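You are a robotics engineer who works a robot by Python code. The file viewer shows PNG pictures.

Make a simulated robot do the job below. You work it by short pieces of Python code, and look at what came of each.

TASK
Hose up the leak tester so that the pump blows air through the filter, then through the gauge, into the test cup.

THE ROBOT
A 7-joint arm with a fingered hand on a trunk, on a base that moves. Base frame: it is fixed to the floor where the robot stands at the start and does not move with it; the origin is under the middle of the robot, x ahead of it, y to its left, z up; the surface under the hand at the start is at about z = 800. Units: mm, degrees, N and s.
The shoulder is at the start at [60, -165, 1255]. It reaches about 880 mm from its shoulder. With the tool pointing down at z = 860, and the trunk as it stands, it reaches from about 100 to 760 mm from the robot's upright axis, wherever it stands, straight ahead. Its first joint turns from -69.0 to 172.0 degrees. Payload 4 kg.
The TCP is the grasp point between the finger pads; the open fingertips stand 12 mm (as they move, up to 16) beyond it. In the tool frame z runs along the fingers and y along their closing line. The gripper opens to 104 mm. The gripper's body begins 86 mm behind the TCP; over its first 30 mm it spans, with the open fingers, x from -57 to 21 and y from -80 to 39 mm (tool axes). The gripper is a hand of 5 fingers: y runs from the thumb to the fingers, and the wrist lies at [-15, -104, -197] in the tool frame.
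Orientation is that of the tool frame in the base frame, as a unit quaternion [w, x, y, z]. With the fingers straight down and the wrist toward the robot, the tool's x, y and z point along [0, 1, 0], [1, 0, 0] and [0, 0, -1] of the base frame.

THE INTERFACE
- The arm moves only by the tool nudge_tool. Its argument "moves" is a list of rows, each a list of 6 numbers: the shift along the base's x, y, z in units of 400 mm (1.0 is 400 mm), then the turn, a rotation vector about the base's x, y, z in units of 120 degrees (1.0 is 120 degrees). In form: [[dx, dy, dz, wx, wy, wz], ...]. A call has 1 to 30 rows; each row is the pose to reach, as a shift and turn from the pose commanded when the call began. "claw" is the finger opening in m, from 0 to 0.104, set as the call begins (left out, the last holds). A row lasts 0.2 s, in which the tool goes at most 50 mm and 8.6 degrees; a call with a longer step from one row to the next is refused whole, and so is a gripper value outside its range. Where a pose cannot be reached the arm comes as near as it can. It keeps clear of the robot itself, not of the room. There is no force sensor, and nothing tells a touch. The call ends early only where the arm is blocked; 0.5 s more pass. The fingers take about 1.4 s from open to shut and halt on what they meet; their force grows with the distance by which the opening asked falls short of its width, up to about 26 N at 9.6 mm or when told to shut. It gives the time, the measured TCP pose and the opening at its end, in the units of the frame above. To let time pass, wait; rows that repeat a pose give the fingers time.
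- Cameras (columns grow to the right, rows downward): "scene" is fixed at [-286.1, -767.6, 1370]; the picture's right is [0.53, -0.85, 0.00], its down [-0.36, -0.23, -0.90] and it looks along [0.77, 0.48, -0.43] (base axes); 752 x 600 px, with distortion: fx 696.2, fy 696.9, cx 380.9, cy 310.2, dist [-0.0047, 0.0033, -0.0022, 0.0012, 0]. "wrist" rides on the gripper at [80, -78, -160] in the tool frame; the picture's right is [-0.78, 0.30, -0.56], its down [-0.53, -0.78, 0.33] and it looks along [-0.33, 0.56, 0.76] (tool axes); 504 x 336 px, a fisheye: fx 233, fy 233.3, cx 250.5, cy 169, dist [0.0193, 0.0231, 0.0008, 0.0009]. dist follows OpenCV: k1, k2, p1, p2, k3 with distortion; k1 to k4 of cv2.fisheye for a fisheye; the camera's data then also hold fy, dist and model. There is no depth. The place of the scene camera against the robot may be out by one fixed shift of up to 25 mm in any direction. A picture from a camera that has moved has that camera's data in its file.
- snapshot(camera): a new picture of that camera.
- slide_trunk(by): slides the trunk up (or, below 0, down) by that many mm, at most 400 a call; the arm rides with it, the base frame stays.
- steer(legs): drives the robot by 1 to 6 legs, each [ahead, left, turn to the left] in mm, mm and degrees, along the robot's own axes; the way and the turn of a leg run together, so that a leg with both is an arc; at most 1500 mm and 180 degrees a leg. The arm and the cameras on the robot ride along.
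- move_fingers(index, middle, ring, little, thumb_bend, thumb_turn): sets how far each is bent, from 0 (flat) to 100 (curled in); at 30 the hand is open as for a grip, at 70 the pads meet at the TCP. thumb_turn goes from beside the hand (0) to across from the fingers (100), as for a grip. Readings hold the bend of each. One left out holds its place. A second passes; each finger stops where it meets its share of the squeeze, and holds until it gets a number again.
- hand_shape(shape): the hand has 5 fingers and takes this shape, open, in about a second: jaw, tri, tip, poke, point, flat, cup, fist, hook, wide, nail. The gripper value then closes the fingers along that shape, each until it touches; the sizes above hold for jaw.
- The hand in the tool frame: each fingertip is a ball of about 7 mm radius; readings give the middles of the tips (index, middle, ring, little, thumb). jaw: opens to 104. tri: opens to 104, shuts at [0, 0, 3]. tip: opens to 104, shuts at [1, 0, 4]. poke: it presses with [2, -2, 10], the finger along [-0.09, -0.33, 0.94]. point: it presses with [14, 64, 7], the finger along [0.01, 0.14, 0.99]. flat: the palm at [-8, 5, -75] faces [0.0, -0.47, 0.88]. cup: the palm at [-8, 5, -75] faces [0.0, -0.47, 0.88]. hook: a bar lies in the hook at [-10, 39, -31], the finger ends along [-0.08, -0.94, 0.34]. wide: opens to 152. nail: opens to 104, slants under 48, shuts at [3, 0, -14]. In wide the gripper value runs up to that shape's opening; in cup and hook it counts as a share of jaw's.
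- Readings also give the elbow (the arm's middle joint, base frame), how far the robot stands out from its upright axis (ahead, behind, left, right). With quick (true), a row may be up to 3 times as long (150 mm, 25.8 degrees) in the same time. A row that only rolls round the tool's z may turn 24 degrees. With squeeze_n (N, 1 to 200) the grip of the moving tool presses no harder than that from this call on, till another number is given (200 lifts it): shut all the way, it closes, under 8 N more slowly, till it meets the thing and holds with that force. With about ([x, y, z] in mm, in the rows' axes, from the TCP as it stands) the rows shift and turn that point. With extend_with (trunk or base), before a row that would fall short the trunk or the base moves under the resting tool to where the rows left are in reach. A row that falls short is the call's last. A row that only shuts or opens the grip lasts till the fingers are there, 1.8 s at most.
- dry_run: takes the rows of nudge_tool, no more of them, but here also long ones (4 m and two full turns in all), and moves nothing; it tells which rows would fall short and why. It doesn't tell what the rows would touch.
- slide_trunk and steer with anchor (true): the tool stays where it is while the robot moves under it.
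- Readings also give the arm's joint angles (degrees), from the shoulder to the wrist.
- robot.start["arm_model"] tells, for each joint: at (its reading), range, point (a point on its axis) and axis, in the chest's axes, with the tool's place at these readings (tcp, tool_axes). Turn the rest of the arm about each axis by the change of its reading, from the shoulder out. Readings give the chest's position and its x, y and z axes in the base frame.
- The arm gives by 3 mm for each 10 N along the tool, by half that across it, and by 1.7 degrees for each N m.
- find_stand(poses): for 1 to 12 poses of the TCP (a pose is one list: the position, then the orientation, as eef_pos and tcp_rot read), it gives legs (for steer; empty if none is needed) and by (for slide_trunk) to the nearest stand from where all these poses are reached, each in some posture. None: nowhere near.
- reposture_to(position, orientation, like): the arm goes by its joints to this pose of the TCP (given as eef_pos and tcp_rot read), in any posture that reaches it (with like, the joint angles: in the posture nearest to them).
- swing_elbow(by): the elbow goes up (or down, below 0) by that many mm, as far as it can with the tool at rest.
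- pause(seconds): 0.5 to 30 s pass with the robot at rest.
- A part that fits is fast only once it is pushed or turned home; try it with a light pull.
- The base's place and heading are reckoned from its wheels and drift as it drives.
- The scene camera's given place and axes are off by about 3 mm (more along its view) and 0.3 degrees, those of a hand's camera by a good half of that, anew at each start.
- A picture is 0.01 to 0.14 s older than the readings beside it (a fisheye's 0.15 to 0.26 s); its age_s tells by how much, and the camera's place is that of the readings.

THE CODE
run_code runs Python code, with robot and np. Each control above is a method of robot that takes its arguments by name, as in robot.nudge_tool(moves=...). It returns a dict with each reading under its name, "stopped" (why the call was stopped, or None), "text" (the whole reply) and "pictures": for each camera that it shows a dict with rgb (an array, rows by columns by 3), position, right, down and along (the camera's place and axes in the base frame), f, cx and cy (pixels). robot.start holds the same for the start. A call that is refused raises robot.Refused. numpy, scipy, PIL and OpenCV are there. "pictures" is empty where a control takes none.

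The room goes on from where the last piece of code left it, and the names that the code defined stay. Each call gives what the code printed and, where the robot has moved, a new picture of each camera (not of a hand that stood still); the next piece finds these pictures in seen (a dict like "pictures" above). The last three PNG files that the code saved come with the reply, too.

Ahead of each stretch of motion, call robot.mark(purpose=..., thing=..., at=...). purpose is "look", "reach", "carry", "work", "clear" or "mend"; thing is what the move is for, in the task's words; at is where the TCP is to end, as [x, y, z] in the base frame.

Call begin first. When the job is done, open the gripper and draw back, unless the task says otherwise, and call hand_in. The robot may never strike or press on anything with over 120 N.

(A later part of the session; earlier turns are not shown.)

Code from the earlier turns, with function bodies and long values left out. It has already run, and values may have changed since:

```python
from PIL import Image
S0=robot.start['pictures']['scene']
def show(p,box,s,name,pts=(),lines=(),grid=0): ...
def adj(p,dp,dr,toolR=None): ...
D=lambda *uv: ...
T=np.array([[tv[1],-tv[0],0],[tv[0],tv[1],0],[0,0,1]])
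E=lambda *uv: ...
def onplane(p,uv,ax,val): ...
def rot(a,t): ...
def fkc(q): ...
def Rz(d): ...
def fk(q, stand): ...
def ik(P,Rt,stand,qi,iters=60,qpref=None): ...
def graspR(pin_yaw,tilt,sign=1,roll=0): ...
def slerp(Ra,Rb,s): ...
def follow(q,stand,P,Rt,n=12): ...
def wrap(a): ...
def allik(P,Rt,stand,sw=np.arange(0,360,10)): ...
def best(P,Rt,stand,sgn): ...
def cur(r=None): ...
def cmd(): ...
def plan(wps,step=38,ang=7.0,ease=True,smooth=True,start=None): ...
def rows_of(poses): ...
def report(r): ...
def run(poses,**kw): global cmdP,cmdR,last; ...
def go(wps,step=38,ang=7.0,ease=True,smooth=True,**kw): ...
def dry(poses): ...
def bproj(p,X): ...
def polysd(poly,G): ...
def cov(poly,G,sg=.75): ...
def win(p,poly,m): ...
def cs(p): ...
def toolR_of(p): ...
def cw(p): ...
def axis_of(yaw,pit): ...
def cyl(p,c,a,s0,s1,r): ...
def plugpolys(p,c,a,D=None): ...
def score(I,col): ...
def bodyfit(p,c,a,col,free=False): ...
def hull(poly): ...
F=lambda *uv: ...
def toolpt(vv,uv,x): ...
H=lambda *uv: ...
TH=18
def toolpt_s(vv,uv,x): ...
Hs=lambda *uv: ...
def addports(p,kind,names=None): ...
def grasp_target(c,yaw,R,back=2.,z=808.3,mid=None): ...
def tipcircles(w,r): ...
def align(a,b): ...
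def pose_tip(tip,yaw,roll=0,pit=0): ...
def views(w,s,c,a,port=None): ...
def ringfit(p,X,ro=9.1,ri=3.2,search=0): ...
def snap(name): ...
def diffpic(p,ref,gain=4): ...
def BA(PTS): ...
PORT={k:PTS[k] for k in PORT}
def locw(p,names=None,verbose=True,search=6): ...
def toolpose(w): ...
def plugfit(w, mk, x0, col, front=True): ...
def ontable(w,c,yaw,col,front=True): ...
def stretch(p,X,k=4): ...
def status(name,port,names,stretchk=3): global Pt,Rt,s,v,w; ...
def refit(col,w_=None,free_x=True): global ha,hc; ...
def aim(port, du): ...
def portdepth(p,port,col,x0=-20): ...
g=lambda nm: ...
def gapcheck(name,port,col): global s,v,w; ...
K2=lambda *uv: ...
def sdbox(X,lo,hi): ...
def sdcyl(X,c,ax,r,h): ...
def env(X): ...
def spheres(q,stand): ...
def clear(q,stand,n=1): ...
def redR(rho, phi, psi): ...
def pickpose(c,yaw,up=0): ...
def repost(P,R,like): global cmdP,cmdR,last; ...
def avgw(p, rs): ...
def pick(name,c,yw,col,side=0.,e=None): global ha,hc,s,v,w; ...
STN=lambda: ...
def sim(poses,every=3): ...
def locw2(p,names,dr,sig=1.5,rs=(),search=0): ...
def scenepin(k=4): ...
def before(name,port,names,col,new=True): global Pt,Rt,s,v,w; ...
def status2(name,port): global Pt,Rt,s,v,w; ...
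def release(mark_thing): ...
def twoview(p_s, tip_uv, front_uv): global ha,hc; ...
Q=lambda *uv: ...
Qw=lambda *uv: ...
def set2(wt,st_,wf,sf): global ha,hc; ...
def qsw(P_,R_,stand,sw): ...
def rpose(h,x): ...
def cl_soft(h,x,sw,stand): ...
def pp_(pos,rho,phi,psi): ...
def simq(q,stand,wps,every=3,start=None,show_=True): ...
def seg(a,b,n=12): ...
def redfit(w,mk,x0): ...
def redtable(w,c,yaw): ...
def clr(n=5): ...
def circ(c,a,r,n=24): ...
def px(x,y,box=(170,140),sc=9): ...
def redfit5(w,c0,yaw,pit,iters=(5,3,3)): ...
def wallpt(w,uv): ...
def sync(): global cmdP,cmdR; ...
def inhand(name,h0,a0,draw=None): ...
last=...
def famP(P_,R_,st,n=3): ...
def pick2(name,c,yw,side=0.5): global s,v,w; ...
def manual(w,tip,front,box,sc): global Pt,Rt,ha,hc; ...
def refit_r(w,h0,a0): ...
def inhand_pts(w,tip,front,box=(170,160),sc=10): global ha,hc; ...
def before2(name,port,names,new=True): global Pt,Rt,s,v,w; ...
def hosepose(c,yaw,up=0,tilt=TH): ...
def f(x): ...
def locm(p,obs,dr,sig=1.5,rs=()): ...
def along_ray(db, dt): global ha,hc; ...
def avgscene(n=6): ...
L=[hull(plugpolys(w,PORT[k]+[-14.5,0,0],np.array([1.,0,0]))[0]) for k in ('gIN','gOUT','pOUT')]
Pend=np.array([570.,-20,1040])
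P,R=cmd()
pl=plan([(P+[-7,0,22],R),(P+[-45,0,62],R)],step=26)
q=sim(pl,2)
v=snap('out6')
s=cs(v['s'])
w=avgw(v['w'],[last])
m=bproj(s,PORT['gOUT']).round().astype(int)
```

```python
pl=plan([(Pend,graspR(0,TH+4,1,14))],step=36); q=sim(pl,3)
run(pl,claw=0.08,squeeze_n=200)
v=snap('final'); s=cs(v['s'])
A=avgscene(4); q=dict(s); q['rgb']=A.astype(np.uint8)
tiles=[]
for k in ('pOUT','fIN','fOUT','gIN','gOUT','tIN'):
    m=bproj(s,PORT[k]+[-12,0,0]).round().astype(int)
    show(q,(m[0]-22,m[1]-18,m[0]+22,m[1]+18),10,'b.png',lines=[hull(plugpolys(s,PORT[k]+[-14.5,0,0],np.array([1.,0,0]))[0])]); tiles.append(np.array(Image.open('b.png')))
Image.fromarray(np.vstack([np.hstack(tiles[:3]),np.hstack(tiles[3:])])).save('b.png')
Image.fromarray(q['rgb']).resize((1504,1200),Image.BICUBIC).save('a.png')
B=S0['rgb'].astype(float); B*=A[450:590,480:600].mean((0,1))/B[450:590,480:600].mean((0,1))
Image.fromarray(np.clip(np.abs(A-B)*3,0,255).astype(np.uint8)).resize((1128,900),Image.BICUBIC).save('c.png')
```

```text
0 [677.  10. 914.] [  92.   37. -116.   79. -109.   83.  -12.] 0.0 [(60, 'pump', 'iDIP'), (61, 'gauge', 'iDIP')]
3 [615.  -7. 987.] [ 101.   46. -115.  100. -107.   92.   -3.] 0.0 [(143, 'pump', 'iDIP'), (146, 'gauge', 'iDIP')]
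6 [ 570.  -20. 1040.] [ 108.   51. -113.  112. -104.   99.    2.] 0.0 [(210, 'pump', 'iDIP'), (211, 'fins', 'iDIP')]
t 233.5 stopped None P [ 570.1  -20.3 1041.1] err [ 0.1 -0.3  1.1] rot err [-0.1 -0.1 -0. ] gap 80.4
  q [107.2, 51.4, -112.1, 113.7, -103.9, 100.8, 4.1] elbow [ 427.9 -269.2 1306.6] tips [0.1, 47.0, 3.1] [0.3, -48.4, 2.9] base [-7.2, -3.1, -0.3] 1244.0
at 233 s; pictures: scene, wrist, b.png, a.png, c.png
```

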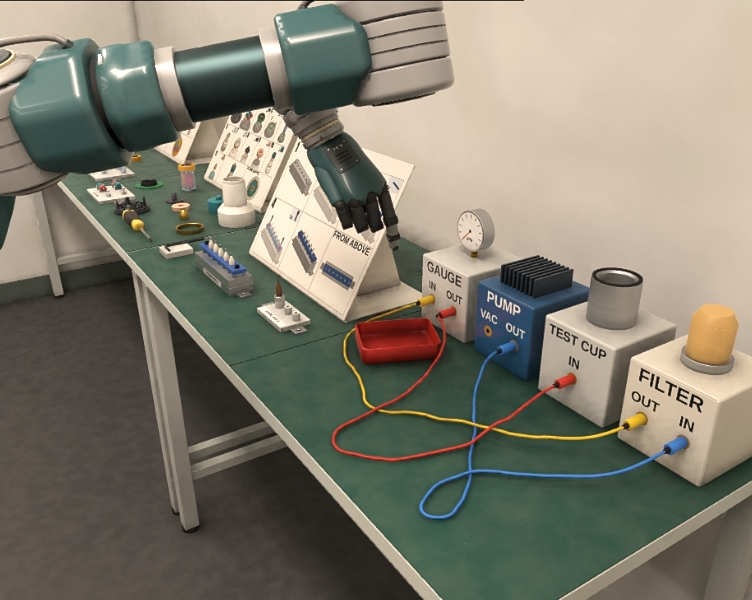

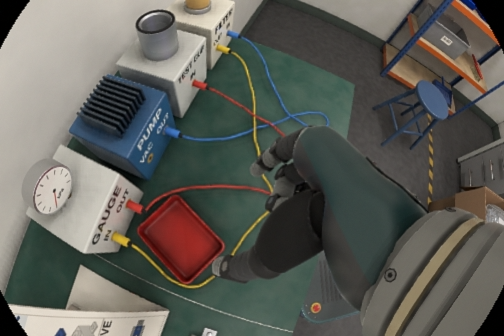

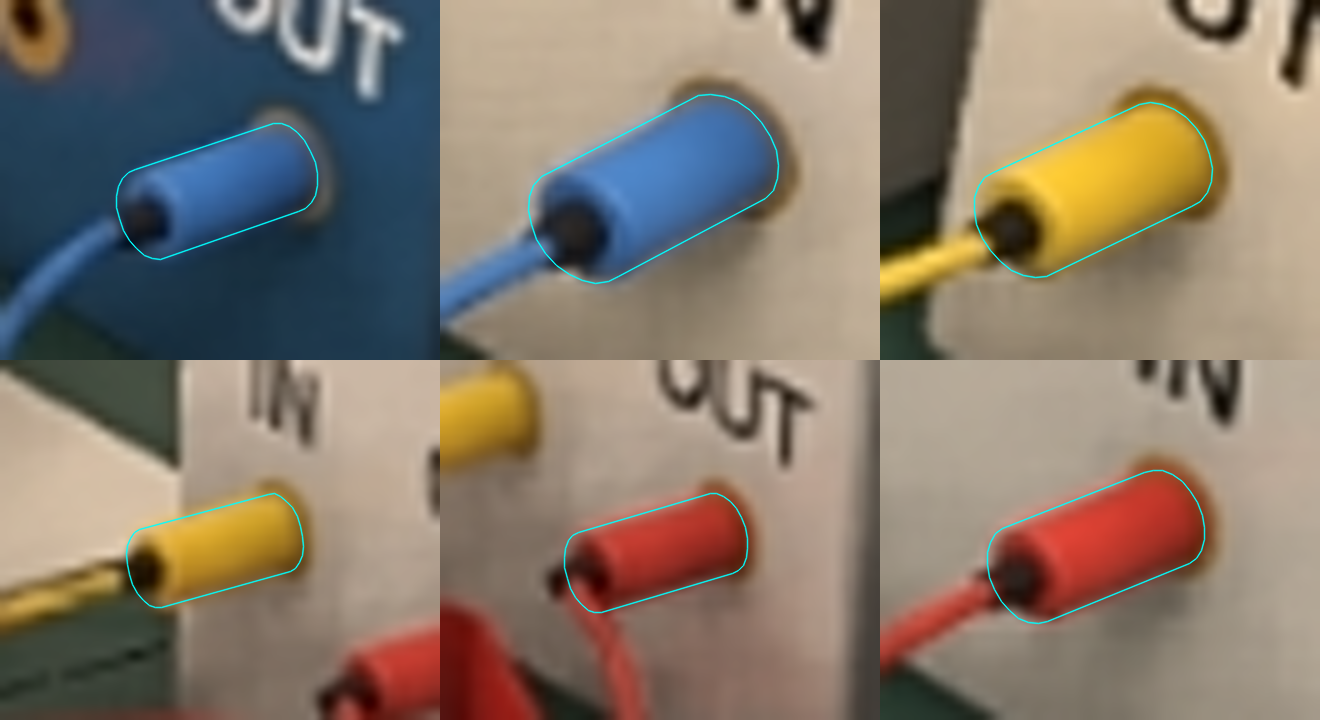

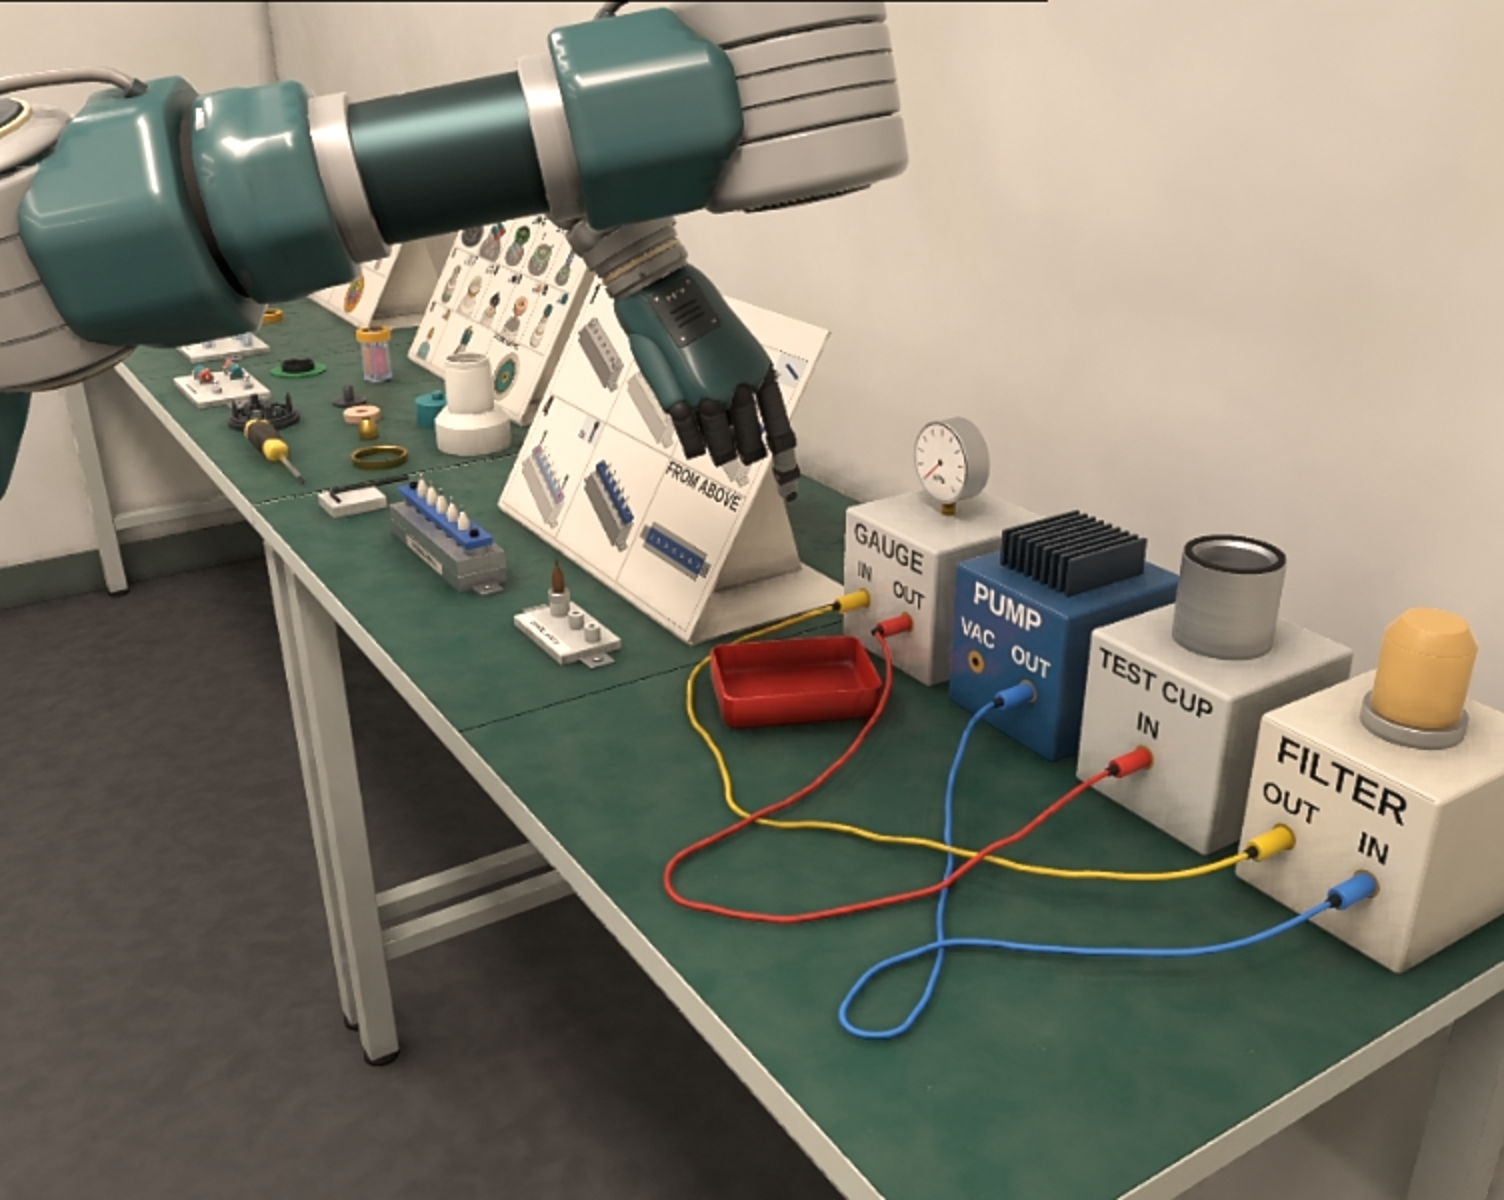

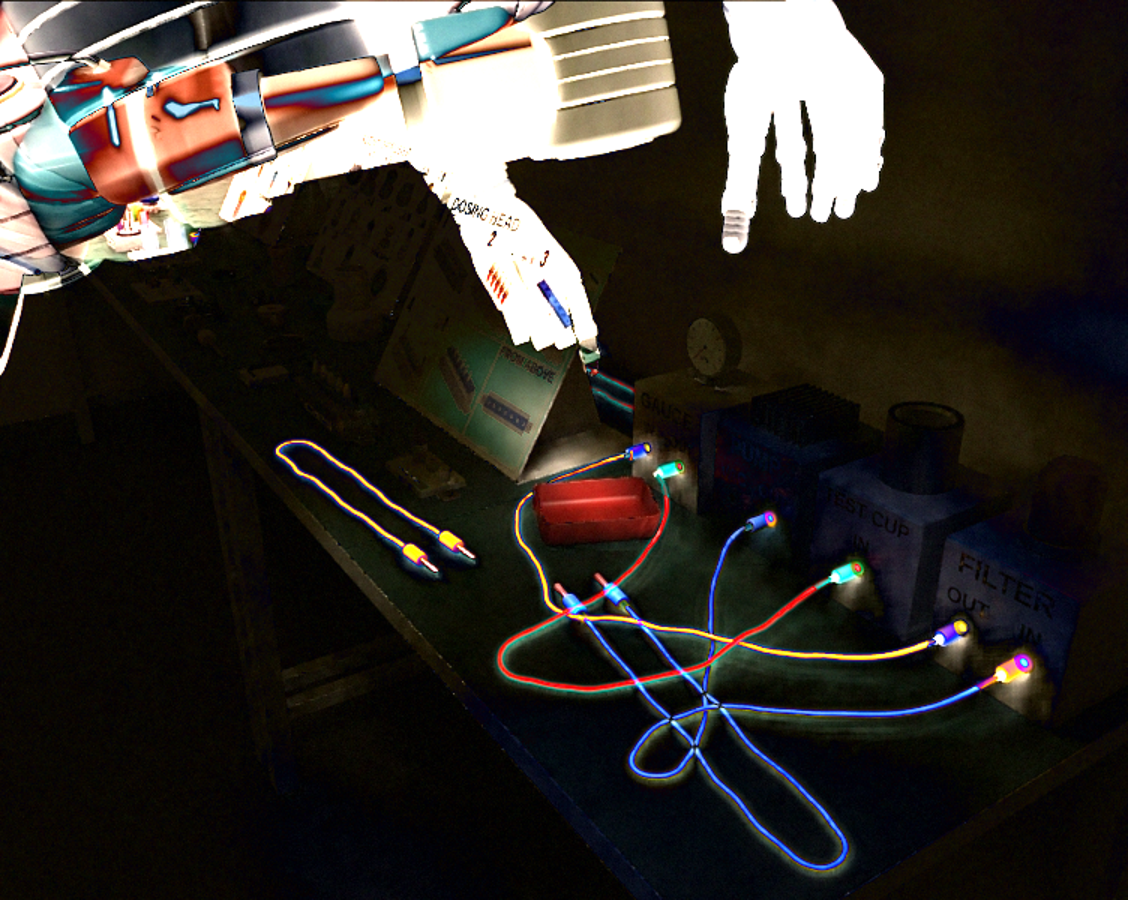

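Request:
hand_in()

```text
Handed in.
```

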